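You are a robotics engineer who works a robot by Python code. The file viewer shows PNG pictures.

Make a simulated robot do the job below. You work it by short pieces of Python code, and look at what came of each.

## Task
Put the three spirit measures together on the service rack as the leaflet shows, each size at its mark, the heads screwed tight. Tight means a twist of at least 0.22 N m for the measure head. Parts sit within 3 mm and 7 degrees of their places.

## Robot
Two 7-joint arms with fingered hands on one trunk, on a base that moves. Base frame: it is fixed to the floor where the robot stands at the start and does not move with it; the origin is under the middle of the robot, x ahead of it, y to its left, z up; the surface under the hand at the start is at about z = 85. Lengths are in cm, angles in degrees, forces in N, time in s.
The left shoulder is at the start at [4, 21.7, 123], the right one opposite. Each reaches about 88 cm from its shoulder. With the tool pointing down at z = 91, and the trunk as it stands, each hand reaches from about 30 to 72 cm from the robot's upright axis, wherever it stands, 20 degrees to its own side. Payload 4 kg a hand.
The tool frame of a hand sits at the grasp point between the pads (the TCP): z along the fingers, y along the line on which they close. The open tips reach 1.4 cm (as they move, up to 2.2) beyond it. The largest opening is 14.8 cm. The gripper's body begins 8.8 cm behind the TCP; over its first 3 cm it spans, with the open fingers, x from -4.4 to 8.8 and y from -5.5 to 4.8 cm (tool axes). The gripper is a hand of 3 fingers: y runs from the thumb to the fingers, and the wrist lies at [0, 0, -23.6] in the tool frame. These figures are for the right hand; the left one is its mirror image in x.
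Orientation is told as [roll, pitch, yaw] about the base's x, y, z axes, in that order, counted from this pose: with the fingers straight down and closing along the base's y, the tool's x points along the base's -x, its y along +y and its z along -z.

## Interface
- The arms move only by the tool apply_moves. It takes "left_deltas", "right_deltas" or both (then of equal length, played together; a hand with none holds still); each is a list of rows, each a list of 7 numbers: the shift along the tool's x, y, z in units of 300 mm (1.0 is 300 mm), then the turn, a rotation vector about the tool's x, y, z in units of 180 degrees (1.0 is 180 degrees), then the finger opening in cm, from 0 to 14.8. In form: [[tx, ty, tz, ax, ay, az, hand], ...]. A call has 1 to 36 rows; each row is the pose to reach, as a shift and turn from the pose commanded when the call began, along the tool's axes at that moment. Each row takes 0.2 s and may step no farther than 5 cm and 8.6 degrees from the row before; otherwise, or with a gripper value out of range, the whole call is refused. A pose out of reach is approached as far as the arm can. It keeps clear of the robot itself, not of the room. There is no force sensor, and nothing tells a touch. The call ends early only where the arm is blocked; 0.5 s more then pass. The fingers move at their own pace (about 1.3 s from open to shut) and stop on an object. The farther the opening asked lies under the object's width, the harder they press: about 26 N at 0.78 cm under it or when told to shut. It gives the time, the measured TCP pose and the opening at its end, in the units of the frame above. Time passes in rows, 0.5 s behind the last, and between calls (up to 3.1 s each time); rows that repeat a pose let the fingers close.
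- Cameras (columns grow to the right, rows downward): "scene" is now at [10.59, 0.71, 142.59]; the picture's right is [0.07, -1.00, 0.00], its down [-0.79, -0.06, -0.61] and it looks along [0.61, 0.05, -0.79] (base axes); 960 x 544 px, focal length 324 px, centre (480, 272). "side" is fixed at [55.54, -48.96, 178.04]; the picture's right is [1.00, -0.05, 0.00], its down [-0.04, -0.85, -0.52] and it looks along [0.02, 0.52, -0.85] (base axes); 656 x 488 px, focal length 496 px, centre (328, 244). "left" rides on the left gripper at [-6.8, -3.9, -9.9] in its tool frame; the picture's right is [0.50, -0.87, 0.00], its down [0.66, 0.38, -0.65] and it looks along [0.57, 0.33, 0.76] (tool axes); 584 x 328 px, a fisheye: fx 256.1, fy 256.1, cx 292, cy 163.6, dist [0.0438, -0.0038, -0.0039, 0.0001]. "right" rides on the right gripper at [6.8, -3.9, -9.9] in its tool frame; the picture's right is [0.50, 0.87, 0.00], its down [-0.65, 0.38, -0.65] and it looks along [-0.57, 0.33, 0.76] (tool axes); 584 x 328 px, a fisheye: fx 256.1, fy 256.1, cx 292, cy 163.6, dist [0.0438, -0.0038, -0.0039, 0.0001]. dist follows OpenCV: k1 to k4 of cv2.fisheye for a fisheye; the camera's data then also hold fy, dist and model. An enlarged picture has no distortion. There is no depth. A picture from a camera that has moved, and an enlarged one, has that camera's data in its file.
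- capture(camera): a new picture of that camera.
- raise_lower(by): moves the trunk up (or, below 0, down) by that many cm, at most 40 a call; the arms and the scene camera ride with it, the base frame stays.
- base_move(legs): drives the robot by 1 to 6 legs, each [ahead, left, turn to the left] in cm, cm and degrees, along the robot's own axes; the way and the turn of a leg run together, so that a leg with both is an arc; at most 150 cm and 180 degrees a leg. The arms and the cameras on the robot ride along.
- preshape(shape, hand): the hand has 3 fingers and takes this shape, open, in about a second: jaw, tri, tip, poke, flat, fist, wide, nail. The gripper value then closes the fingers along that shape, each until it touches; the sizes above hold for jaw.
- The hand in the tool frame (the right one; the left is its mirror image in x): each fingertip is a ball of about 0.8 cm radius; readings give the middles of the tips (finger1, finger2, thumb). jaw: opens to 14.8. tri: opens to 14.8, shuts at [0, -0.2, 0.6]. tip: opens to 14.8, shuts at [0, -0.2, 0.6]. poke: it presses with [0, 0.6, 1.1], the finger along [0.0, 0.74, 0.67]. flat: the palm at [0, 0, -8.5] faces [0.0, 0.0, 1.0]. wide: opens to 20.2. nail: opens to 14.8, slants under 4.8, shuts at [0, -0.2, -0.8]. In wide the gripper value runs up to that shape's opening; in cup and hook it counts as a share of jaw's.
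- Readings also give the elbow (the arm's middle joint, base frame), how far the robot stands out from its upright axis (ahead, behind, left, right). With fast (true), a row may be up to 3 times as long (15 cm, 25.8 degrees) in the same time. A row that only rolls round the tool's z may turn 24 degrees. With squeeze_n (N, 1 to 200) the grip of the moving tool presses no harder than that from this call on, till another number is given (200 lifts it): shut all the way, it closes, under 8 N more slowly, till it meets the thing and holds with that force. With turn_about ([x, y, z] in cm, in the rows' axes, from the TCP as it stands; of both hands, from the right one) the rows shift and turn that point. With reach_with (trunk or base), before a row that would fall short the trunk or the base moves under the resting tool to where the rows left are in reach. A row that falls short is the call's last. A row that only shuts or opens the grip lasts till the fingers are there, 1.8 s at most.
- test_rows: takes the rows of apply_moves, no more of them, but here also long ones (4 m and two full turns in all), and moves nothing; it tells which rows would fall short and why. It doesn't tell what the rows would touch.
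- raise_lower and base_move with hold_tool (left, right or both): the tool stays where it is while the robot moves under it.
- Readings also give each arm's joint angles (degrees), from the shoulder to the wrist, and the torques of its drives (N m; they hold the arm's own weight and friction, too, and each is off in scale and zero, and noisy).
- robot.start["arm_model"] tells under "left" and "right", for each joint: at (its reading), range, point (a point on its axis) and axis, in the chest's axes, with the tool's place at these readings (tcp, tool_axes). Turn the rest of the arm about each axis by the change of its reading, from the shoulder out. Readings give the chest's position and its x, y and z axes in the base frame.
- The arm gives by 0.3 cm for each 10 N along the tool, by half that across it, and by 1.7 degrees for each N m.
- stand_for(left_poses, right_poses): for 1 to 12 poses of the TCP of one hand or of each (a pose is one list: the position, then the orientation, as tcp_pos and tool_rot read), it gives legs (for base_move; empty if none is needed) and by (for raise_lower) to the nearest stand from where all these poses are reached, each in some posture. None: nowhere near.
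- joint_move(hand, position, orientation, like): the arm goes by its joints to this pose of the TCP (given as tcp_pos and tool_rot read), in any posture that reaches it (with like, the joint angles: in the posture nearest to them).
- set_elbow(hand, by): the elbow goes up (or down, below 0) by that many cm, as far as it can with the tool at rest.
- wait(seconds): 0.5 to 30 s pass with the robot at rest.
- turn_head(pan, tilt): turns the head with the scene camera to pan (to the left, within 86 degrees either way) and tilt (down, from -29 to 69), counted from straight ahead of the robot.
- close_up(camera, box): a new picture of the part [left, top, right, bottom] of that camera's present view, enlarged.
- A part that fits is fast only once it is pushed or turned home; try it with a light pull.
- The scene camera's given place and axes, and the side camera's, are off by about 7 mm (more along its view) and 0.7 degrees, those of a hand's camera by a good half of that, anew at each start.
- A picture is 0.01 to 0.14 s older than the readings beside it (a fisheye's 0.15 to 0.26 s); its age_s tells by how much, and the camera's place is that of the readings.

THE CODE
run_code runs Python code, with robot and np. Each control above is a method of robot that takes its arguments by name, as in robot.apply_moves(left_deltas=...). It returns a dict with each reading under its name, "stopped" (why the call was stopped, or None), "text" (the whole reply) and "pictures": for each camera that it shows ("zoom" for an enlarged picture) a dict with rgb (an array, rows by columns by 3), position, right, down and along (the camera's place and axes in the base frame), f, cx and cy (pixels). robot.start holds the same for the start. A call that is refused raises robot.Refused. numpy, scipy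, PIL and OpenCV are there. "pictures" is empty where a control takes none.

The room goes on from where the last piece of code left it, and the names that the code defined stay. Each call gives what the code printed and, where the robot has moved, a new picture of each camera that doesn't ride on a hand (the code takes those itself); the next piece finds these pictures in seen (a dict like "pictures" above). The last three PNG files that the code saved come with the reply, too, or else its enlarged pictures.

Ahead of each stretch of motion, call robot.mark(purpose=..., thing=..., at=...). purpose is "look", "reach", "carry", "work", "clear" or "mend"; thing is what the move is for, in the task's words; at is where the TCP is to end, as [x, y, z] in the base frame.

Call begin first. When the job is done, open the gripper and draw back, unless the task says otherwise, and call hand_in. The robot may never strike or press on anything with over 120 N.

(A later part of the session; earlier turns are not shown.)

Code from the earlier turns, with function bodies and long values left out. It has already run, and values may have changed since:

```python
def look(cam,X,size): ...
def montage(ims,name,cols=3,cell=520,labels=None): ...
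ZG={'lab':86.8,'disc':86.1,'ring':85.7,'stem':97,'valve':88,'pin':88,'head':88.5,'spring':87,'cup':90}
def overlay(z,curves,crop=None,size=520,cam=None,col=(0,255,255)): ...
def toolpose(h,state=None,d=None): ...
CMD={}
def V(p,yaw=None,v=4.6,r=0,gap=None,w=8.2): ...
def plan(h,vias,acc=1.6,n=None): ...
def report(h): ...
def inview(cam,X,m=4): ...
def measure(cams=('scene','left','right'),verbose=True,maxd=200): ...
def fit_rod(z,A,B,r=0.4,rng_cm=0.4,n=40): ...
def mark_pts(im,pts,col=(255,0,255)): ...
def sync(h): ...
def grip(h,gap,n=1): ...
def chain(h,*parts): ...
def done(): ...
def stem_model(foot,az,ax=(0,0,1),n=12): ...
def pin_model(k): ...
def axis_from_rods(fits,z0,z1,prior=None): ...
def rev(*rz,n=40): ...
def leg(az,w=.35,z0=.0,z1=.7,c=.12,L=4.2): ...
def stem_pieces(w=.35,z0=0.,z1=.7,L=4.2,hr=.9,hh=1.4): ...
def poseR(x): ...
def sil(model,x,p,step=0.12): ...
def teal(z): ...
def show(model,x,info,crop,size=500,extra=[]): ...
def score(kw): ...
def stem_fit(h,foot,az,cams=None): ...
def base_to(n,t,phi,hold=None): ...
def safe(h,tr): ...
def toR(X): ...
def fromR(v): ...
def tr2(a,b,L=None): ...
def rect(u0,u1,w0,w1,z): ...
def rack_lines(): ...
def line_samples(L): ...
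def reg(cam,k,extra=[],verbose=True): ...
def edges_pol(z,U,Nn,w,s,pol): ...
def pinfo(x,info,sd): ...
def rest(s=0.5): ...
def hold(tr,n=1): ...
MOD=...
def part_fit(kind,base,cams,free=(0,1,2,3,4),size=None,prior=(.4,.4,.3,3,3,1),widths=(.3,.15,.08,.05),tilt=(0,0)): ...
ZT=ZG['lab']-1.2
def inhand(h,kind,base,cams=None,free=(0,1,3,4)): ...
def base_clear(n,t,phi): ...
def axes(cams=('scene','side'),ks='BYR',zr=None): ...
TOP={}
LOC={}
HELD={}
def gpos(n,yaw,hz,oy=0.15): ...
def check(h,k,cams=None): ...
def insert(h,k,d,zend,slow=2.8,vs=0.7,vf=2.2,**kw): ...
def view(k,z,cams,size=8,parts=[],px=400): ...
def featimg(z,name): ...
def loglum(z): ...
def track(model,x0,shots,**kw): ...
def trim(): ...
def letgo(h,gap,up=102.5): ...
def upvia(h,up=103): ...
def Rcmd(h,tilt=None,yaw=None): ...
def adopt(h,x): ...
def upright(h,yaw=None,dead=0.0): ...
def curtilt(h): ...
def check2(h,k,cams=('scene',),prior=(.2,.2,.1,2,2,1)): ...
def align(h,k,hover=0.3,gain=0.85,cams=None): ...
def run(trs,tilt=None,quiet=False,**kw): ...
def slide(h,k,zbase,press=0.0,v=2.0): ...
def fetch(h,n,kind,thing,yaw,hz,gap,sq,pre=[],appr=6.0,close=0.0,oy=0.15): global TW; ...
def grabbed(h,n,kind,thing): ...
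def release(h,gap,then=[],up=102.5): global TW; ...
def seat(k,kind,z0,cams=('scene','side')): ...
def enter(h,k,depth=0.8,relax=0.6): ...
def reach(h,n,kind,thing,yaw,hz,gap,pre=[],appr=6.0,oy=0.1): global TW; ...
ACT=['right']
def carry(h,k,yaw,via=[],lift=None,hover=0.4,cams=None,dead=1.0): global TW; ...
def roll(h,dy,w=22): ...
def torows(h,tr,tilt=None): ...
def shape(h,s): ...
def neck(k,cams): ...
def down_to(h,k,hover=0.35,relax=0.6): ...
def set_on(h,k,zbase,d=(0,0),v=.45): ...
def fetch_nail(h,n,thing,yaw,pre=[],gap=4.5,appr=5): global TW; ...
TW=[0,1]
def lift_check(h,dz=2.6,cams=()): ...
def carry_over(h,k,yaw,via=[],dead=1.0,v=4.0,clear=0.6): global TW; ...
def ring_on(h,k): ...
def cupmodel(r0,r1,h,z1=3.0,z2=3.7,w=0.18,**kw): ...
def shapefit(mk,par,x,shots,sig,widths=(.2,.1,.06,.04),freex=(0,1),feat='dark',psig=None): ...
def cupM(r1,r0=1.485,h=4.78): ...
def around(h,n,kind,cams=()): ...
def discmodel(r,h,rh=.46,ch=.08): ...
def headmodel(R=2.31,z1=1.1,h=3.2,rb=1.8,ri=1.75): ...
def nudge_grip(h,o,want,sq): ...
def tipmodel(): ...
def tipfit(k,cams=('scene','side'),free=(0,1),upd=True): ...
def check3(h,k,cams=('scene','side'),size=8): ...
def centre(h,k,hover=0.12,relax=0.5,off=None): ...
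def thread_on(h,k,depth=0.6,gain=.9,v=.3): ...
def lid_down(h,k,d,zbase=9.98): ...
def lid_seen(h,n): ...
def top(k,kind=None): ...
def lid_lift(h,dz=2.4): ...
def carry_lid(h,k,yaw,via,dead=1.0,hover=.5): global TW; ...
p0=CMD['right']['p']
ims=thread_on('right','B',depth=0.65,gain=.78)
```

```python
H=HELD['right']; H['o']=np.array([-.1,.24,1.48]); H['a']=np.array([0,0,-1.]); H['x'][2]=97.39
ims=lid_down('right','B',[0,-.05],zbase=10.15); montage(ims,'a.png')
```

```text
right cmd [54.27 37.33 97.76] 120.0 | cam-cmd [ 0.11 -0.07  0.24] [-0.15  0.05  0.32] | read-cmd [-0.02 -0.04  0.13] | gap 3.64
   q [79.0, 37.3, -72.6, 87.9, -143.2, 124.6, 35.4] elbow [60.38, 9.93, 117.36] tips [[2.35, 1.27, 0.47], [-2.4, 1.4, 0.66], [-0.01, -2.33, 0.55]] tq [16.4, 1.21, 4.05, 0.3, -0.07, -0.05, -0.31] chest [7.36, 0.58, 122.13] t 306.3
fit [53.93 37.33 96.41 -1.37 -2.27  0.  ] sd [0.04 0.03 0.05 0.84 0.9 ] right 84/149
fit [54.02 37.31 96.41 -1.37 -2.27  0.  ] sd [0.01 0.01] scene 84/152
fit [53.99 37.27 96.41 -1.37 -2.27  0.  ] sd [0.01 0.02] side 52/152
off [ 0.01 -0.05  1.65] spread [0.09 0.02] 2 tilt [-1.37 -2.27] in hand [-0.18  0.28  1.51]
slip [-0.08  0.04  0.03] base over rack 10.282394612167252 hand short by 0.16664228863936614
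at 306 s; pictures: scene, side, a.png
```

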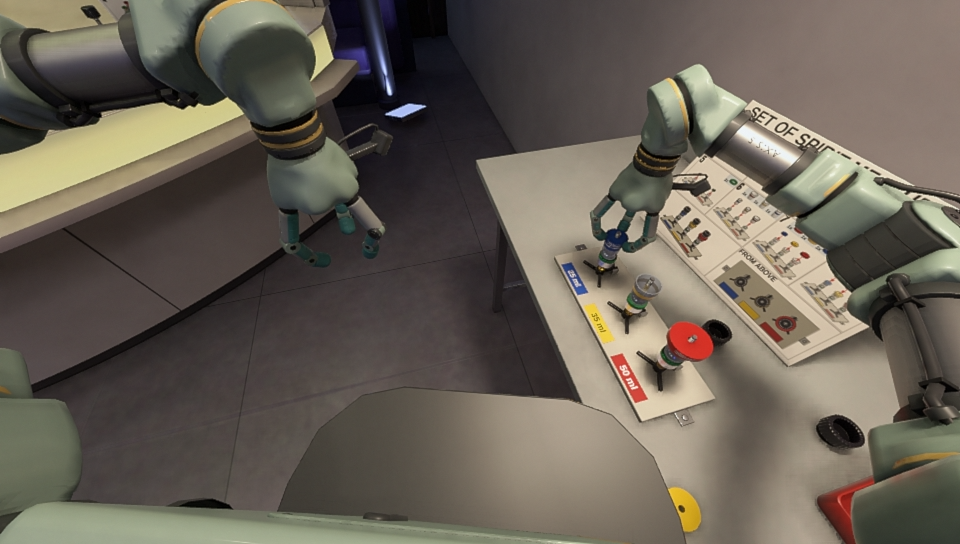

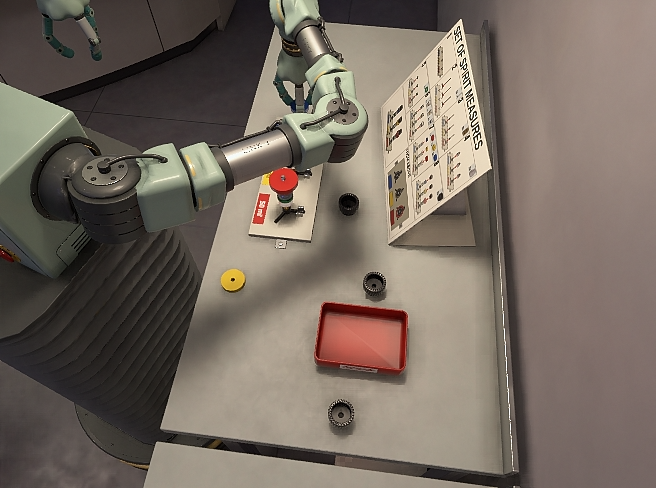

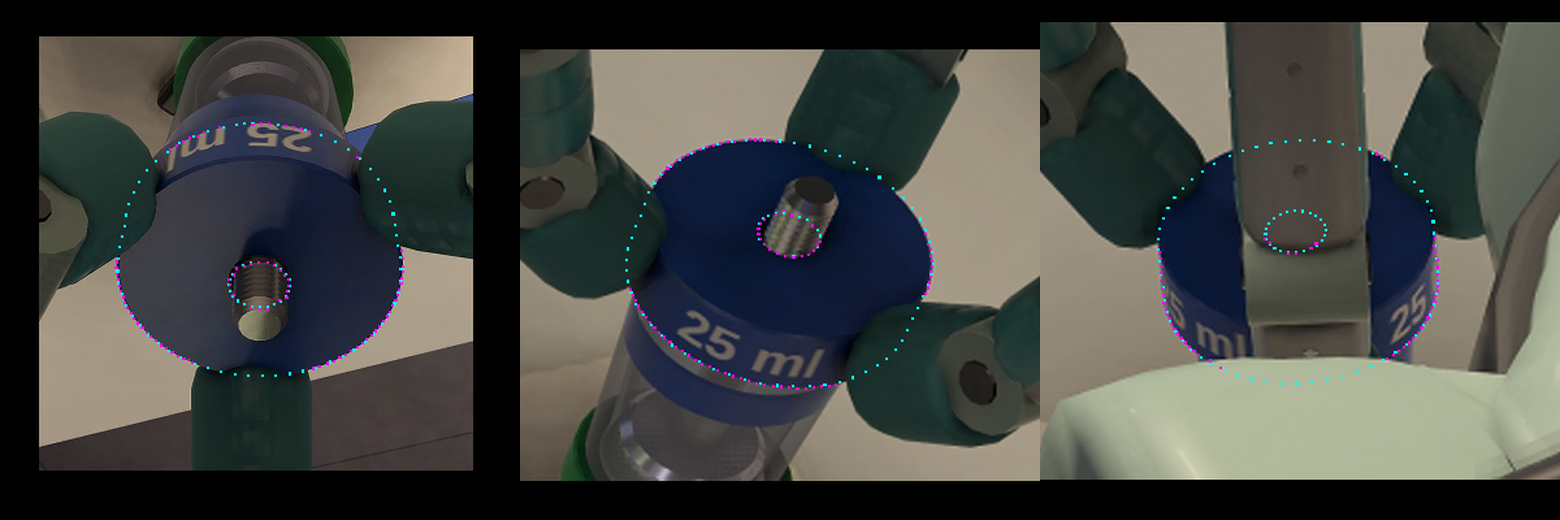

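```python
print('clear',base_clear(4.5,16,6))
release('right',5.6,then=[V([37,24.5,104],150,v=4.2,gap=6.5)],up=103.5); report('right')
ims=seat('B','discB',10.22,('scene','side'))+seat('B','cupB',5.93,('scene','side'))
montage(ims,'a.png',cols=4,cell=400)
print(robot.stand_for(right_poses=[[38.65,-1.07,86.4,0,0,90],[38.65,-1.07,97,0,0,90],[67.9,-4.06,87.5,0,0,60],[52,26.5,101,0,0,100],[59.4,-29.5,87.5,0,0,30]],left_poses=[[64.1,16.3,87.5,0,0,-30],[54,37.3,101,0,0,0]])['text'][:400])
```

```text
clear [4.84 1.27]
right cmd [ 37.   24.5 104. ] 150.0 | cam-cmd [-0.17 -0.11 -0.09] [0.   0.32 0.19] | read-cmd [-0.12  0.24 -0.11] | gap 6.53
   q [81.8, 35.4, -68.0, 132.2, -135.5, 137.2, 45.2] elbow [59.74, 11.04, 119.04] tips [[3.43, 2.0, 0.63], [-3.48, 1.94, 0.57], [0.01, -4.02, 0.64]] tq [14.4, 1.56, 3.59, -0.67, -0.04, -0.05, -0.34] chest [7.37, 0.63, 122.27] t 309.8
fit [53.78 37.33 96.18 -1.93 -0.59  0.  ] sd [0.02 0.03 0.03 1.   0.94] scene 30/152 side 24/152
SEAT B discB z 10.04 xy off [-0.21  0.08] tilt [-1.93 -0.59]
fit [54.13 37.36 92.53  8.51 -6.68  0.  ] sd [0.02 0.03 0.02 0.41 0.34] scene 54/501 side 94/502
SEAT B cupB z 6.4 xy off [0.15 0.11] tilt [ 8.51 -6.68]
legs: [[15.0, 0.0, 0.0], [0.0, 0.0, -60.0]]
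by: -30.0
at 310 s; pictures: scene, side, a.png
```

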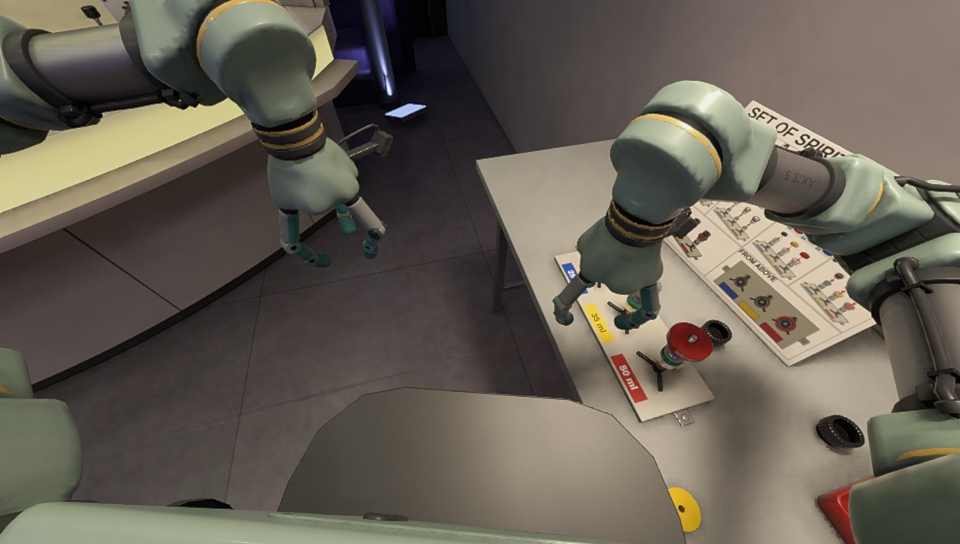

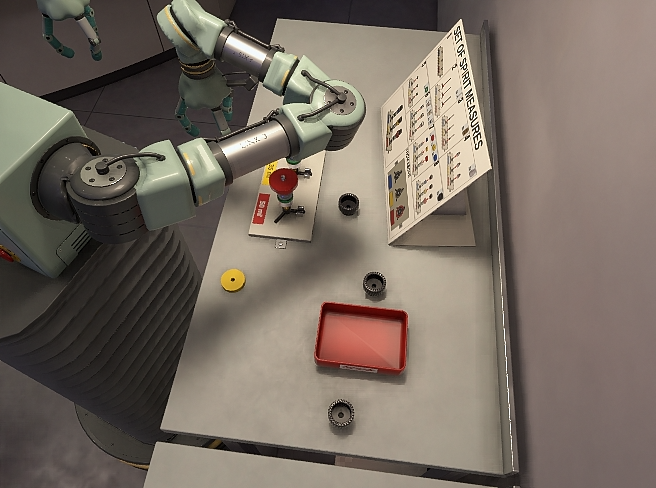

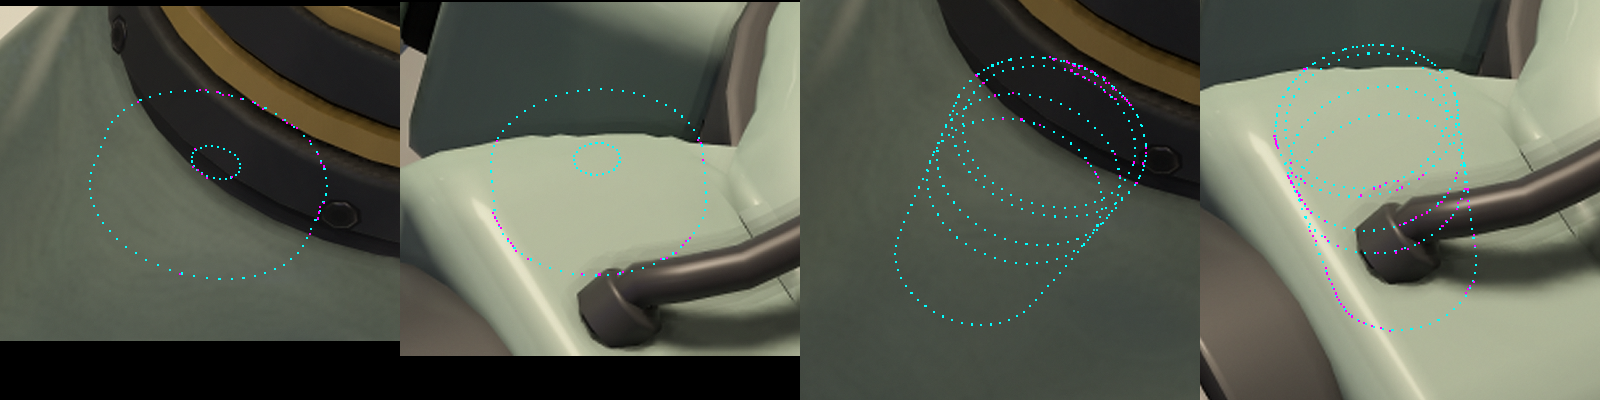

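```python
robot.mark(purpose='reach',thing='35 ml lid',at=[*LOC['discY'],ZT+1.4])
base_to(4.5,16,6)
reg('scene','Y'); reg('side','Y')
ims=seat('B','discB',10.22,('scene','side'))+seat('B','cupB',5.93,('scene','side'))
montage(ims,'a.png',cols=4,cell=400)
```

```text
leg [  7.4  13.7 -64.3] aim [ 7.12 15.02] -3.671429963956232
stopped None base [6.81, 14.68, -3.3] chest [7.7, 14.93, 122.28] t 313.1
left cmd [ 48.04  33.25 108.81] -16.0 | cam-cmd [0. 0. 0.] [-0.15 -0.06  0.  ] | read-cmd [ 0.1  -0.17  0.06] | gap 5.24
   q [105.3, 47.6, -88.7, 123.1, -113.5, 116.3, -65.4] elbow [39.66, 59.66, 129.27] tips [[-3.01, 1.74, 0.56], [2.86, 1.7, 0.5], [0.05, -3.29, 0.51]] tq [14.03, -3.27, 4.49, -0.21, -0.06, -0.23, -0.06] chest [7.7, 14.93, 122.28] t 313.1
right cmd [ 42.04  -1.25 103.83] 86.2 | cam-cmd [0. 0. 0.] [0.17 0.17 0.  ] | read-cmd [ 0.12  0.09 -0.14] | gap 6.53
   q [81.8, 35.5, -68.0, 132.1, -135.4, 137.2, 45.1] elbow [40.1, -27.68, 118.81] tips [[3.43, 2.0, 0.63], [-3.48, 1.94, 0.57], [0.01, -4.02, 0.64]] tq [14.35, 0.63, 3.89, -0.36, -0.13, -0.01, -0.32] chest [7.7, 14.93, 122.28] t 313.1
reg scene [ 0.01 -0.01  0.02] [-0.01 -0.01 -0.  ] ['30/56', '30/56', '9/56', '72/72', '72/72', '72/72']
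reg side [-0.   -0.    0.02] [-0. -0.  0.] ['49/56', '51/56', '44/56', '72/72', '56/72', '47/72']
fit [54.01 37.26 96.4   0.49 -0.2   0.  ] sd [0.01 0.01 0.01 0.31 0.38] scene 142/148 side 145/150
SEAT B discB z 10.27 xy off [0.02 0.01] tilt [ 0.49 -0.2 ]
fit [54.08 37.37 92.09  0.48 -0.63  0.  ] sd [0.01 0.02 0.01 0.27 0.25] scene 148/502 side 163/503
SEAT B cupB z 5.96 xy off [0.1  0.12] tilt [ 0.48 -0.63]
at 313 s; pictures: scene, side, a.png
```

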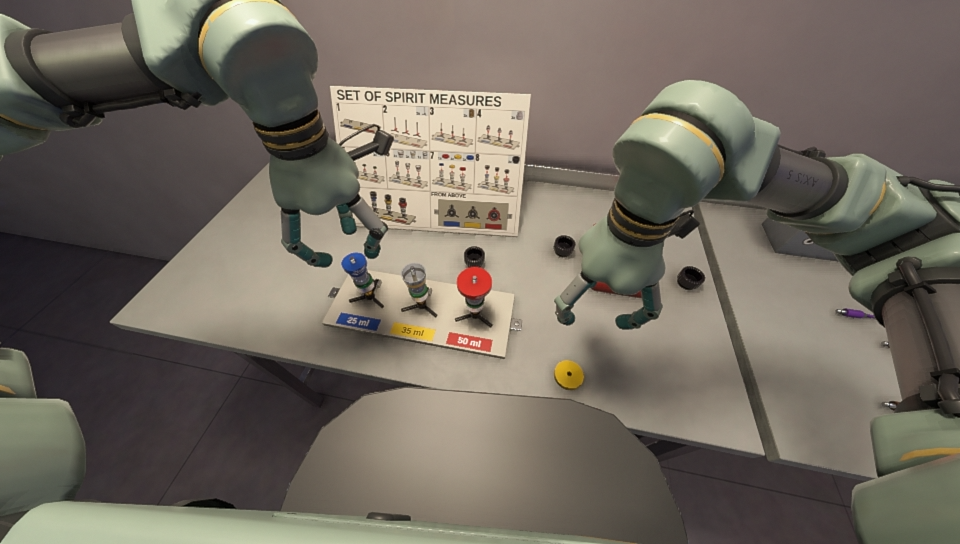

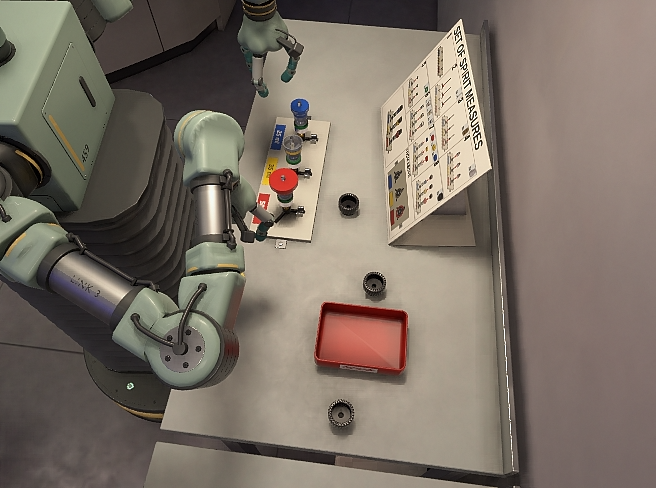

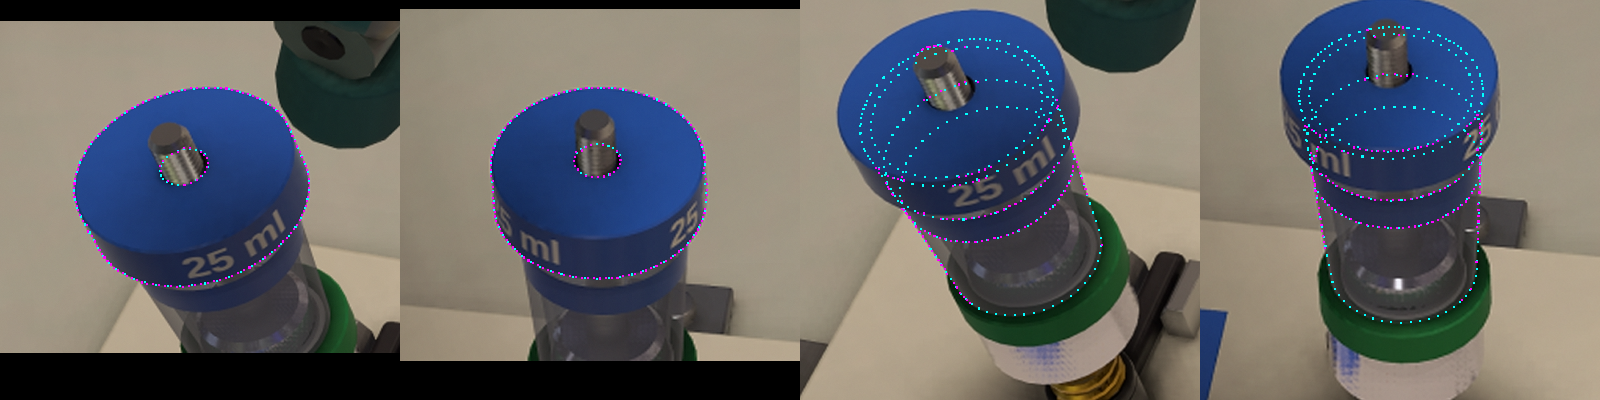

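```python
x,info=part_fit('discY',np.r_[LOC['discY'],ZT],['scene'],free=(0,1),widths=(.15,.08,.04)); LOC['discY']=x[:2].copy()
sync('right'); sync('left'); g=gpos('discY',86,1.36,0.15)
trR=hold(plan('right',[V(np.r_[g[:2],ZT+7],86,r=3.5,gap=6.5,v=4),V(g+[0,0,.7],v=2.5),V(g,v=.5)]),2)
trL=plan('left',[V([51,49,107],-20,v=3,gap=6.2)])
safe('right',trR); safe('left',trL)
robot.mark(purpose='reach',thing='35 ml lid',at=g.tolist())
run({'right':trR,'left':trL},tilt=[0,0])
o,ims=lid_seen('right','discY'); X=np.r_[LOC['discY'],ZT+2]; ims+=[overlay(look(c,X,20),[],crop=(X,18)) for c in ('scene',)]
montage(ims,'a.png',cols=2,cell=500)
```

```text
fit [38.68 -1.06 84.97  0.    0.    0.  ] sd [0.01 0.01] scene 180/180
right cmd [38.83 -1.07 86.33] 86.0 | cam-cmd [0.15 0.06 0.13] [0.14 0.2  0.15] | read-cmd [0.22 0.17 0.14] | gap 6.58
   q [61.9, 38.3, -84.0, 133.8, -154.5, 119.2, 53.3] elbow [36.12, -28.5, 108.29] tips [[3.43, 2.0, 0.63], [-3.48, 1.94, 0.57], [0.01, -4.02, 0.64]] tq [10.32, 2.72, 2.3, 1.01, -0.17, -0.04, -0.32] chest [7.58, 15.05, 122.29] t 316.2
left cmd [ 51.  49. 107.] -20.0 | cam-cmd [-0.03 -0.19  0.02] [-0.26 -0.16 -0.02] | read-cmd [ 0.03 -0.19  0.  ] | gap 6.36
   q [109.3, 66.9, -98.7, 113.3, -118.6, 116.8, -99.7] elbow [30.43, 67.59, 127.69] tips [[-3.41, 2.03, 0.53], [3.42, 2.02, 0.6], [0.04, -3.89, 0.5]] tq [12.39, -5.33, 5.88, 0.34, 0.09, -0.32, 0.0] chest [7.58, 15.05, 122.29] t 316.2
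fit [38.69 -1.07 84.96  0.    0.    0.  ] sd [0.01 0.02 0.02] right 153/162
in tool [0.08 0.28 1.5 ]
at 316 s; pictures: scene, side, a.png
```

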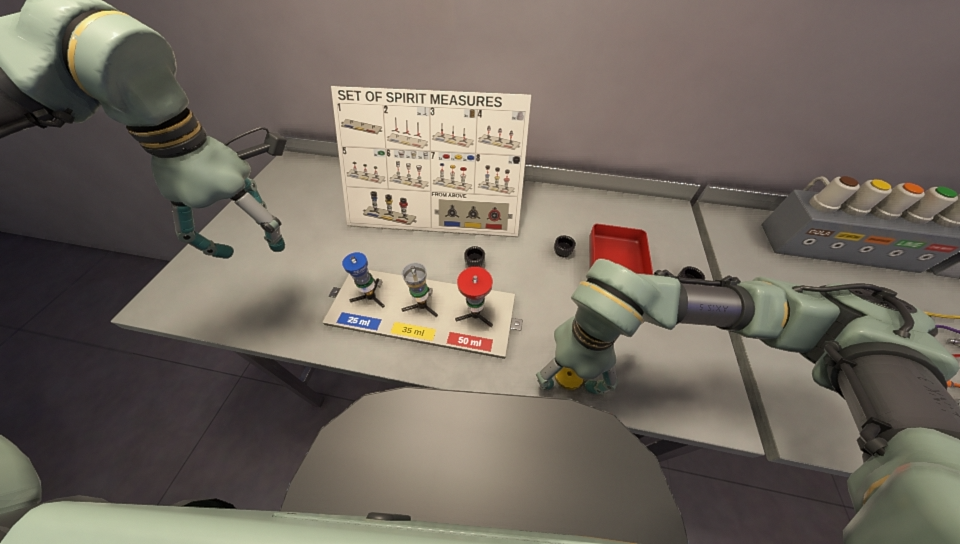

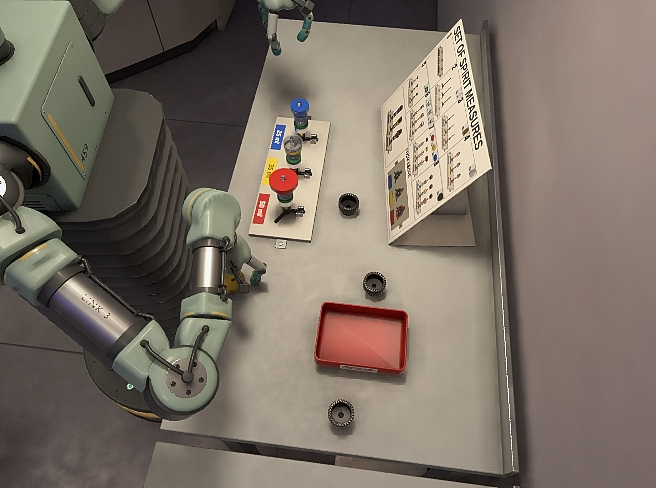

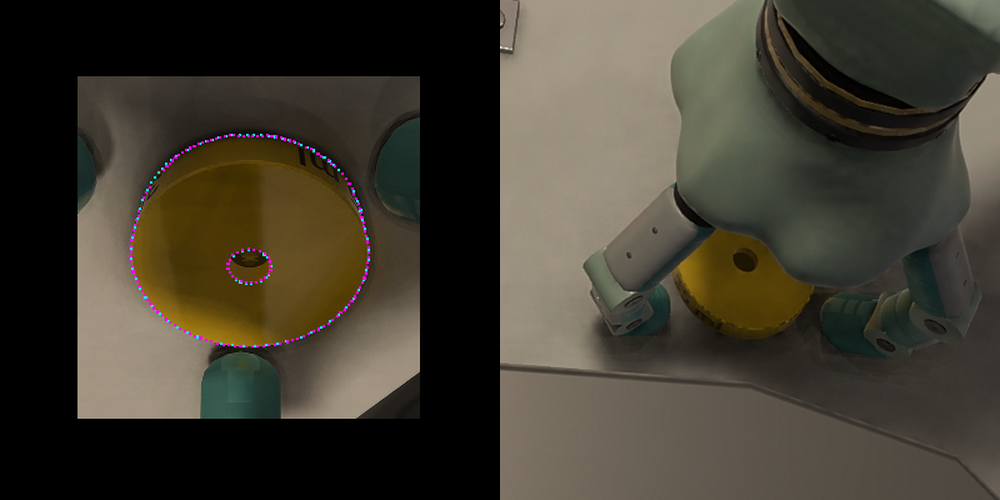

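```python
r=run({'right':chain('right',0.0)},squeeze_n=12)
HELD['right']=dict(kind='discY',thing='35 ml lid',n='discY',o=np.array([-.05,.3,1.47]))
ims=lid_lift('right'); montage(ims,'a.png',cols=2,cell=600)
```

```text
right cmd [38.83 -1.07 86.33] 86.0 | cam-cmd [0.16 0.01 0.25] [0.   0.34 0.17] | read-cmd [0.24 0.15 0.19] | gap 4.21
   q [62.0, 38.3, -84.0, 133.9, -154.6, 119.3, 53.3] elbow [36.12, -28.5, 108.29] tips [[2.88, 1.67, 0.66], [-2.93, 1.73, 0.64], [-0.02, -2.6, 0.58]] tq [10.5, 2.15, 1.24, 1.29, -0.26, 0.03, -0.3] chest [7.56, 15.04, 122.29] t 317.4
right cmd [38.83 -1.07 88.73] 86.0 | cam-cmd [ 0.03 -0.01  0.04] [0.1  0.35 0.15] | read-cmd [ 0.1   0.16 -0.19] | gap 4.4
   q [64.4, 38.3, -82.7, 135.8, -152.3, 121.5, 53.8] elbow [36.27, -28.8, 109.65] tips [[2.63, 1.66, 0.5], [-2.79, 1.63, 0.52], [0.05, -2.56, 0.49]] tq [12.05, 2.79, 3.53, 1.55, -0.13, -0.14, -0.33] chest [7.63, 15.02, 122.28] t 319.8
fit [38.46 -0.95 87.32  0.43  0.64  0.  ] sd [0.02 0.03 0.03 0.67 0.59] right 121/162
in hand [-0.11  0.41  1.45] slip [-0.06  0.11 -0.02] [0.43 0.64]
at 320 s; pictures: scene, side, a.png
```

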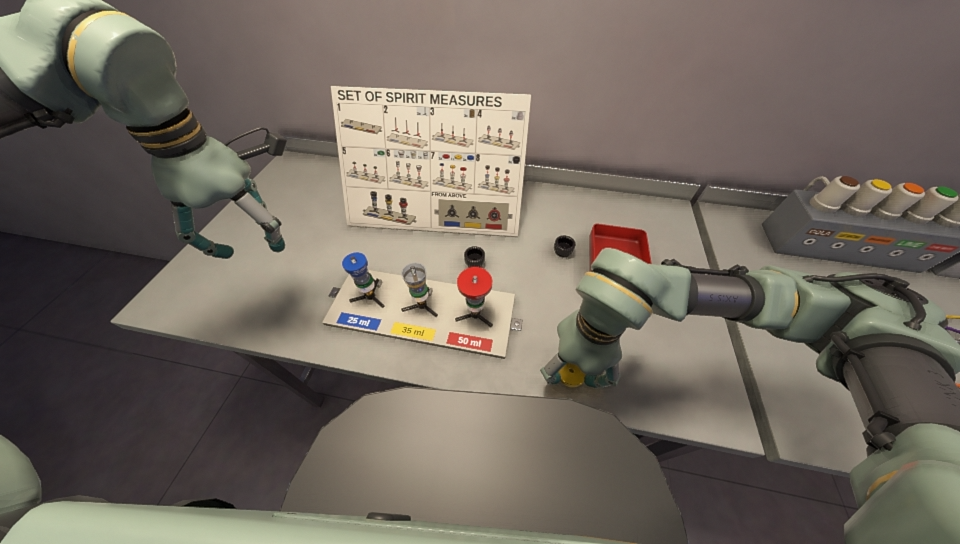

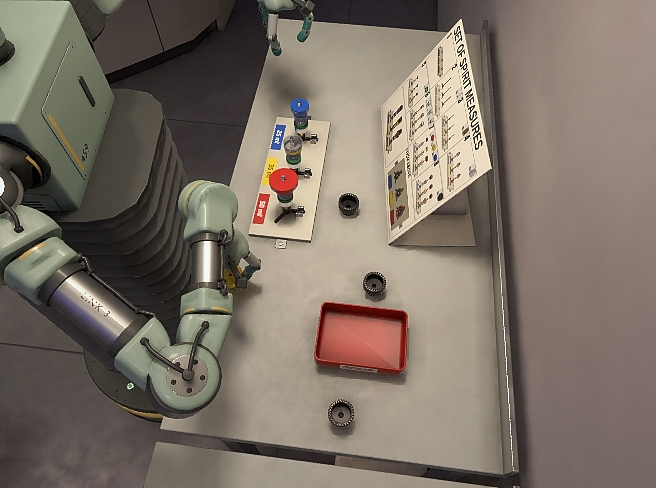

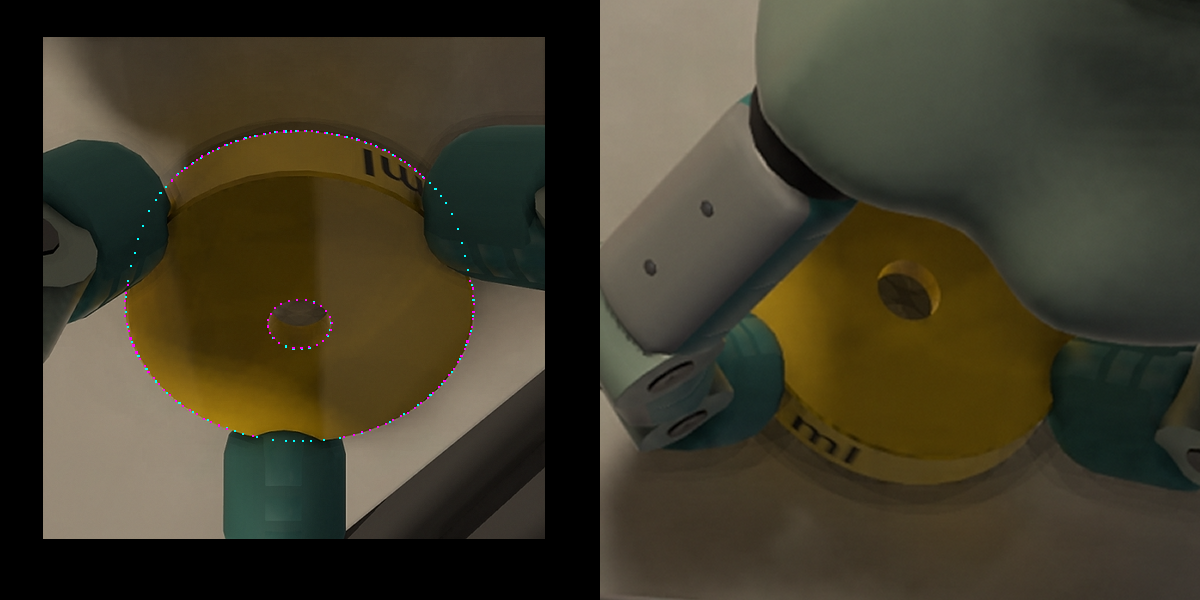

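```python
ims=carry_lid('right','Y',105,[V([41,-.5,101.5],88,r=6,v=3),V([45,17,103],98,r=7,v=3.8)],dead=1.5)
montage(ims,'a.png')
```

```text
right cmd [ 52.5   26.46 100.01] 105.0 | cam-cmd [ 0.01  0.08 -0.18] [0.29 0.34 0.14] | read-cmd [-0.02  0.14 -0.31] | gap 4.4
   q [86.3, -8.5, -82.4, 78.7, -136.6, 120.5, 27.3] elbow [46.0, -0.65, 120.07] tips [[2.63, 1.66, 0.5], [-2.79, 1.63, 0.52], [0.05, -2.56, 0.49]] tq [16.79, 0.37, 4.77, 0.68, -0.21, -0.03, -0.23] chest [7.69, 15.18, 122.24] t 324.1
fit [52.19 26.51 98.26  0.21  0.76  0.  ] sd [0.02 0.02 0.03 0.64 0.61] right 120/162
fit [52.1  26.54 98.26  0.21  0.76  0.  ] sd [0.01 0.01] scene 117/165
fit [52.16 26.54 98.26  0.21  0.76  0.  ] sd [0.01 0.02] side 54/162
off [-0.07 -0.07 -0.2 ] spread [0.09 0.03] 2 tilt [0.21 0.76] in hand [-0.11  0.39  1.45]
shift in hand [ 0.   -0.02 -0.  ]
at 324 s; pictures: scene, side, a.png
```

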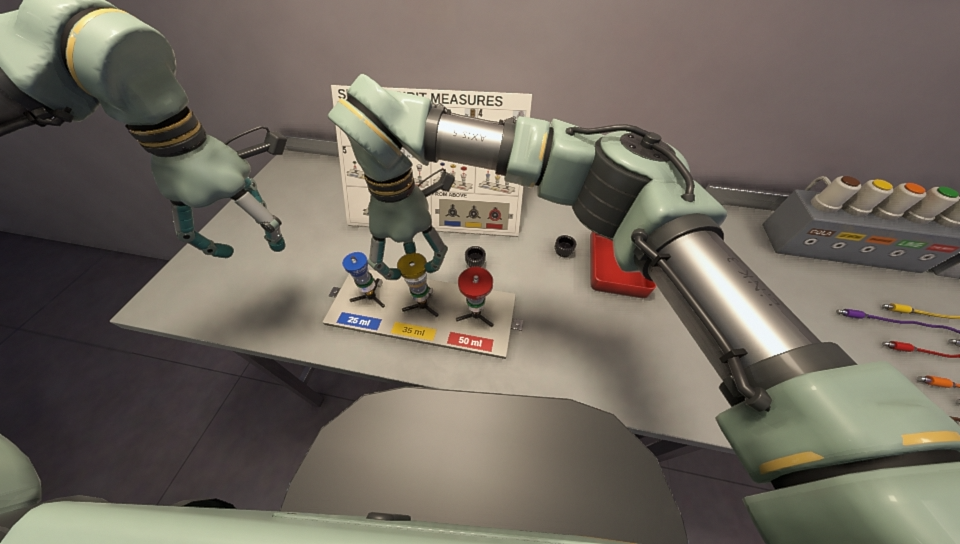

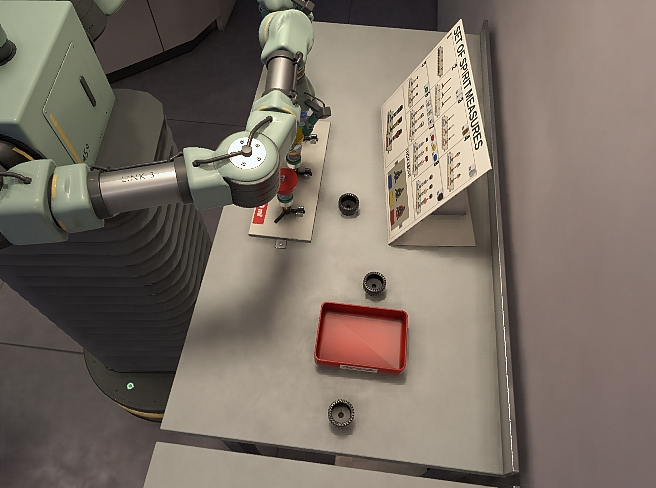

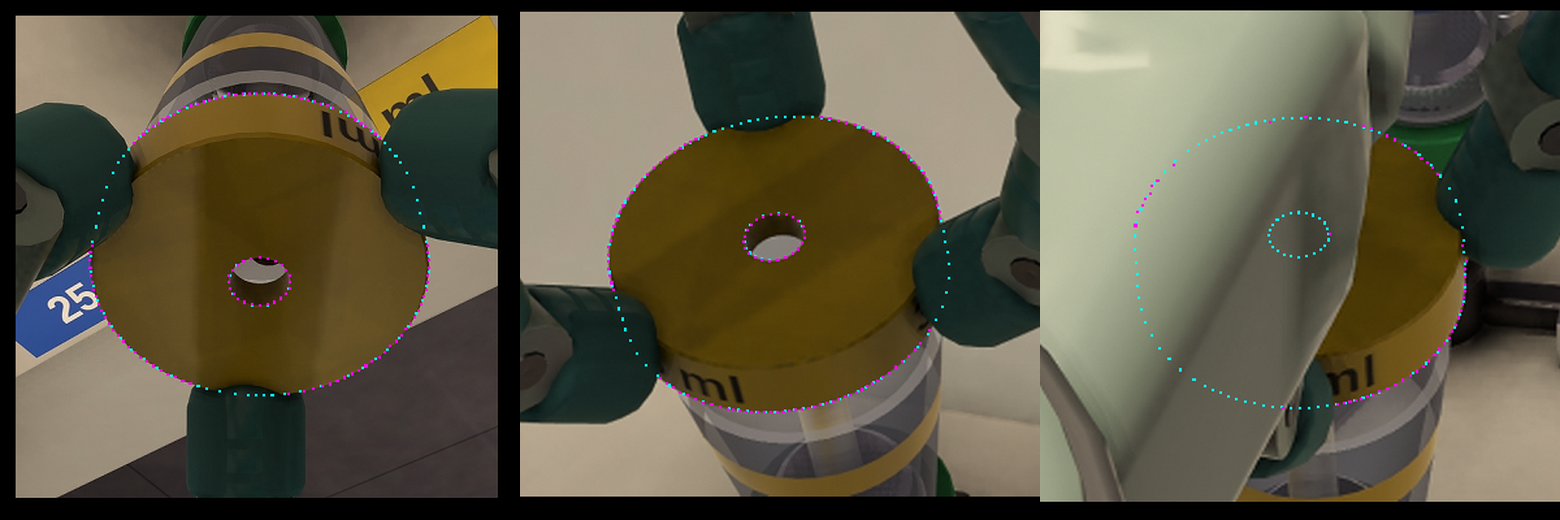

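```python
H=HELD['right']; o0=H['o'].copy()
ims=thread_on('right','Y',depth=0.65,gain=.5)
if abs(H['o'][2]-o0[2])<.12 and H['x'][2]-ZG['lab']<11.45:
    ims=ims[:2]+lid_down('right','Y',np.array([52.12,26.5])-H['x'][:2],zbase=10.15)[:2]
montage(ims,'a.png',cols=4,cell=400)
```

```text
fit [52.13 26.44 97.43  0.24  0.87  0.  ] sd [0.02 0.02 0.03 0.63 0.61] right 121/162
fit [52.1  26.43 97.43  0.24  0.87  0.  ] sd [0.01 0.01] scene 118/165
fit [52.14 26.42 97.43  0.24  0.87  0.  ] sd [0.01 0.02] side 51/162
off [-0.04  0.03  0.63] spread [0.03 0.01] 2 tilt [0.24 0.87] in hand [-0.12  0.39  1.46]
slip [-0.01  0.    0.01] base over rack 11.301637485898553 hand short by 0.03366569201696734
right cmd [52.55 26.5  97.74] 105.0 | cam-cmd [0.07 0.04 0.12] [ 0.27  0.26 -0.04] | read-cmd [-0.02  0.19  0.15] | gap 4.36
   q [84.3, -8.4, -83.3, 78.8, -137.4, 118.9, 28.2] elbow [45.71, -0.73, 118.8] tips [[2.63, 1.66, 0.5], [-2.79, 1.63, 0.52], [0.05, -2.56, 0.49]] tq [15.89, -0.62, 3.9, 0.28, -0.07, -0.03, -0.34] chest [7.65, 15.15, 122.24] t 326.9
fit [52.08 26.55 96.41  0.31  0.53  0.  ] sd [0.02 0.02 0.04 0.65 0.61] right 118/162
fit [52.08 26.57 96.41  0.31  0.53  0.  ] sd [0.01 0.01] scene 101/166
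fit [52.07 26.58 96.41  0.31  0.53  0.  ] sd [0.01 0.02] side 50/162
off [-0.   -0.1   1.65] spread [0.   0.02] 2 tilt [0.31 0.53] in hand [-0.11  0.37  1.42]
slip [ 0.01 -0.02 -0.04] base over rack 10.284318860892583 hand short by 0.09192670250584456
at 327 s; pictures: scene, side, a.png
```

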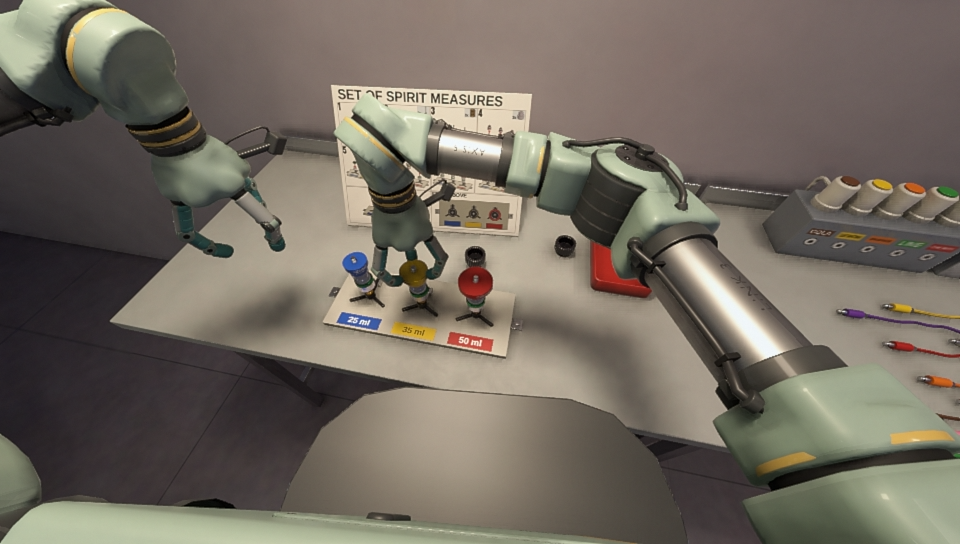

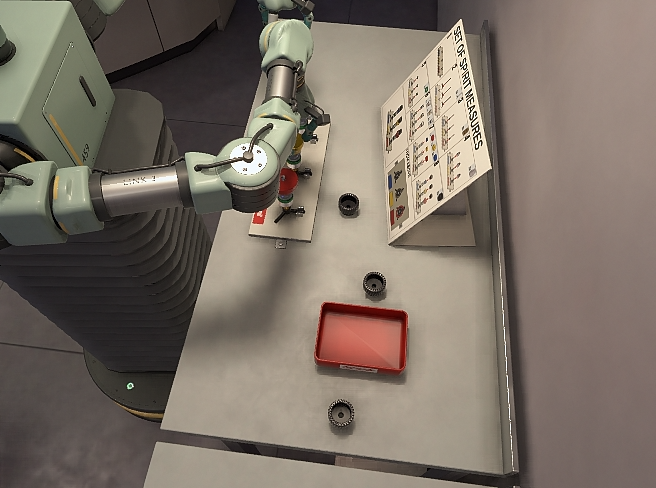

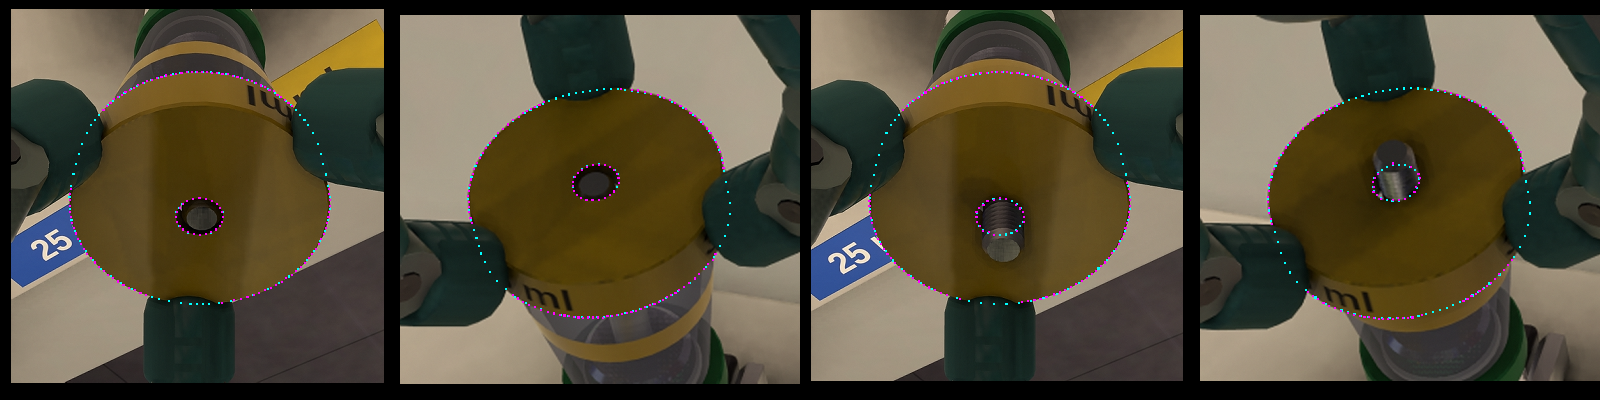

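```python
letgo('right',6.4,102)
reach('right','headM','head','measure head',171,2.8,6.2,pre=[V(np.r_[CMD['right']['p'][:2],102.8],105,r=2.2,v=3.5,gap=6.4),V([63,5.5,101],150,r=6,v=4.2,gap=6.2)],appr=4.0,oy=0.2)
ims=around('right','headM','head'); X=np.r_[LOC['headM'],ZT+3]; ims+=[overlay(look(c,X,22),[],crop=(X,20)) for c in ('scene',)]
ims+=seat('Y','discY',10.22,('scene','side'))
montage(ims,'a.png',cols=4,cell=400)
```

```text
right cmd [67.95 -3.87 87.77] 171.0 | cam-cmd [-0.07 -0.11  0.01] [ 0.32 -0.24 -0.07] | read-cmd [-0.03 -0.02 -0.14] | gap 6.09
   q [82.3, 19.9, -96.5, 60.9, -120.3, 94.0, -70.6] elbow [44.53, -18.49, 116.97] tips [[3.45, 1.94, 0.6], [-3.37, 1.89, 0.6], [-0.04, -3.87, 0.59]] tq [20.94, 1.14, 3.94, 0.25, -0.14, 0.06, -0.28] chest [7.7, 15.06, 122.13] t 332.8
fit [67.55 -4.24 84.97  0.    0.    0.  ] sd [0.01 0.01] right 100/224
in tool [-0.26  0.3   2.81]
fit [52.06 26.55 96.39  0.43  0.03  0.  ] sd [0.01 0.01 0.01 0.32 0.38] scene 152/166 side 155/161
SEAT Y discY z 10.26 xy off [-0.01  0.08] tilt [0.43 0.03]
at 333 s; pictures: scene, side, a.png
```

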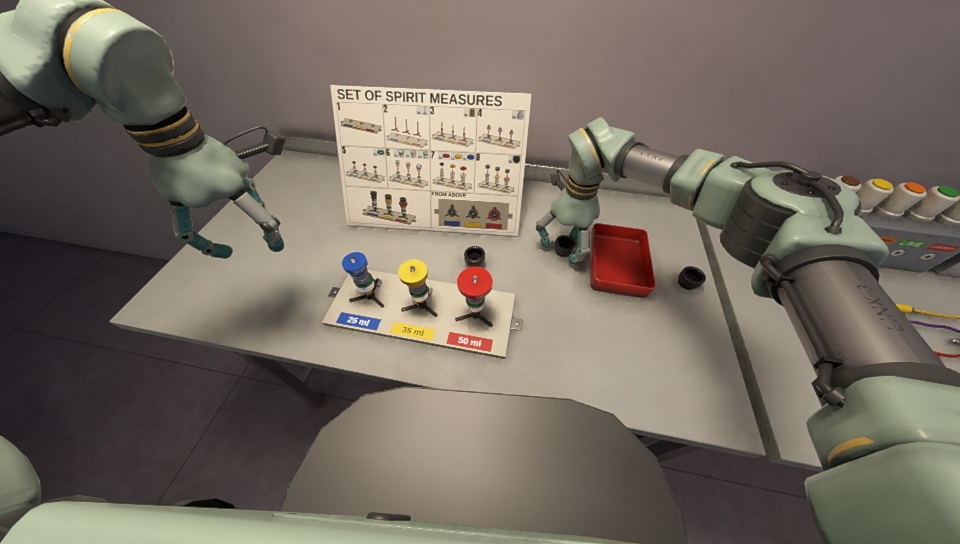

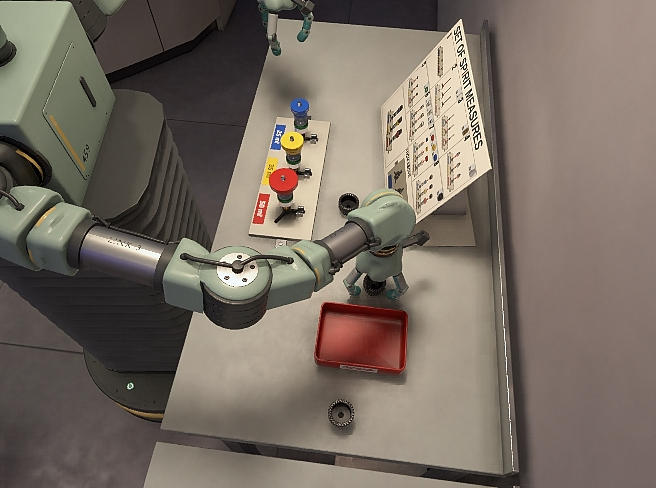

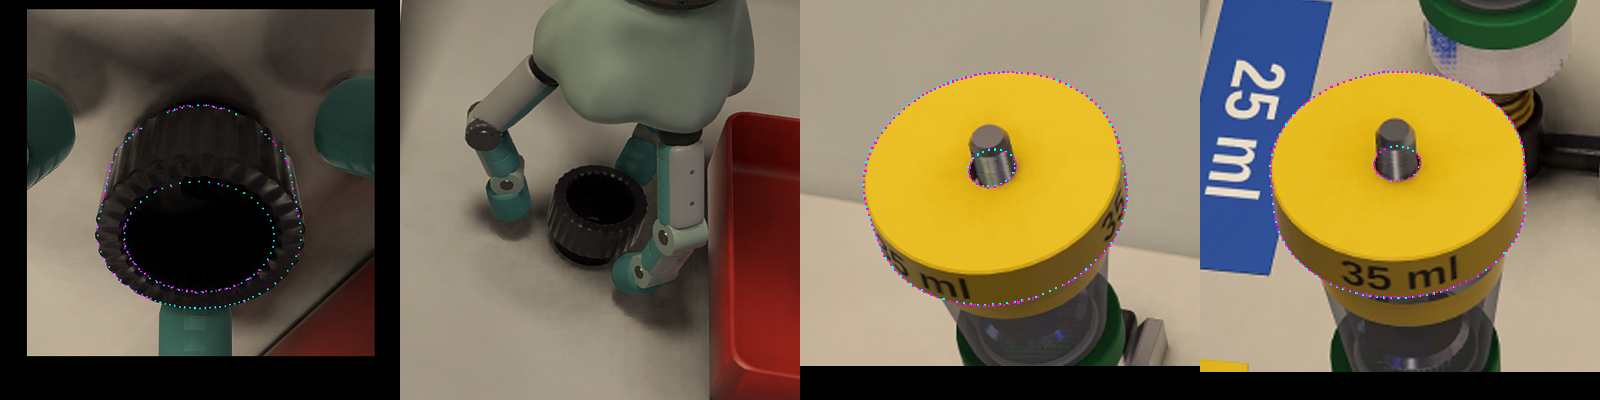

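```python
r=run({'right':chain('right',0.0)},squeeze_n=10)
def head_in(h,n,cams=('scene',)):
    p,R=toolpose(h); x,info=part_fit('head',np.r_[LOC[n],ZT+.05],[h],prior=(.3,.3,.25,3,3,1),widths=(.35,.2,.1,.06))
    HELD[h]=dict(kind='head',thing='measure head',n=n); adopt(h,x); print('in hand',HELD[h]['o'],'tilt',x[3:5]); ims=show(MOD['head'],x,info,(x[:3]+[0,0,1.8],8),520)
    x2,info=part_fit('head',np.r_[LOC[n],ZT+.03],cams,prior=(.3,.3,.1,2,2,1),widths=(.25,.12,.06)); ims+=show(MOD['head'],x2,info,(x2[:3]+[0,0,1.8],8),520); return ims
ims=head_in('right','headM',('scene','side')); montage(ims,'a.png')
```

```text
right cmd [67.95 -3.87 87.77] 171.0 | cam-cmd [-0.1  -0.14 -0.03] [ 0.32 -0.24 -0.06] | read-cmd [-0.06 -0.05 -0.17] | gap 4.12
   q [82.3, 19.9, -96.5, 61.0, -120.3, 93.9, -70.5] elbow [44.53, -18.49, 116.97] tips [[2.5, 1.37, 0.6], [-2.61, 1.51, 0.53], [-0.01, -2.67, 0.57]] tq [20.42, 1.54, 4.16, 0.09, -0.11, -0.01, -0.23] chest [7.71, 15.05, 122.13] t 334.1
fit [67.65 -4.14 85.09 -0.55  0.42  0.  ] sd [0.04 0.03 0.03 0.55 0.49] right 149/222
in hand [-0.16  0.15  2.64] tilt [-0.55  0.42]
fit [67.8  -4.05 85.   -0.45 -0.9   0.  ] sd [0.02 0.02 0.01 0.34 0.33] scene 163/234 side 91/197
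at 334 s; pictures: scene, side, a.png
```

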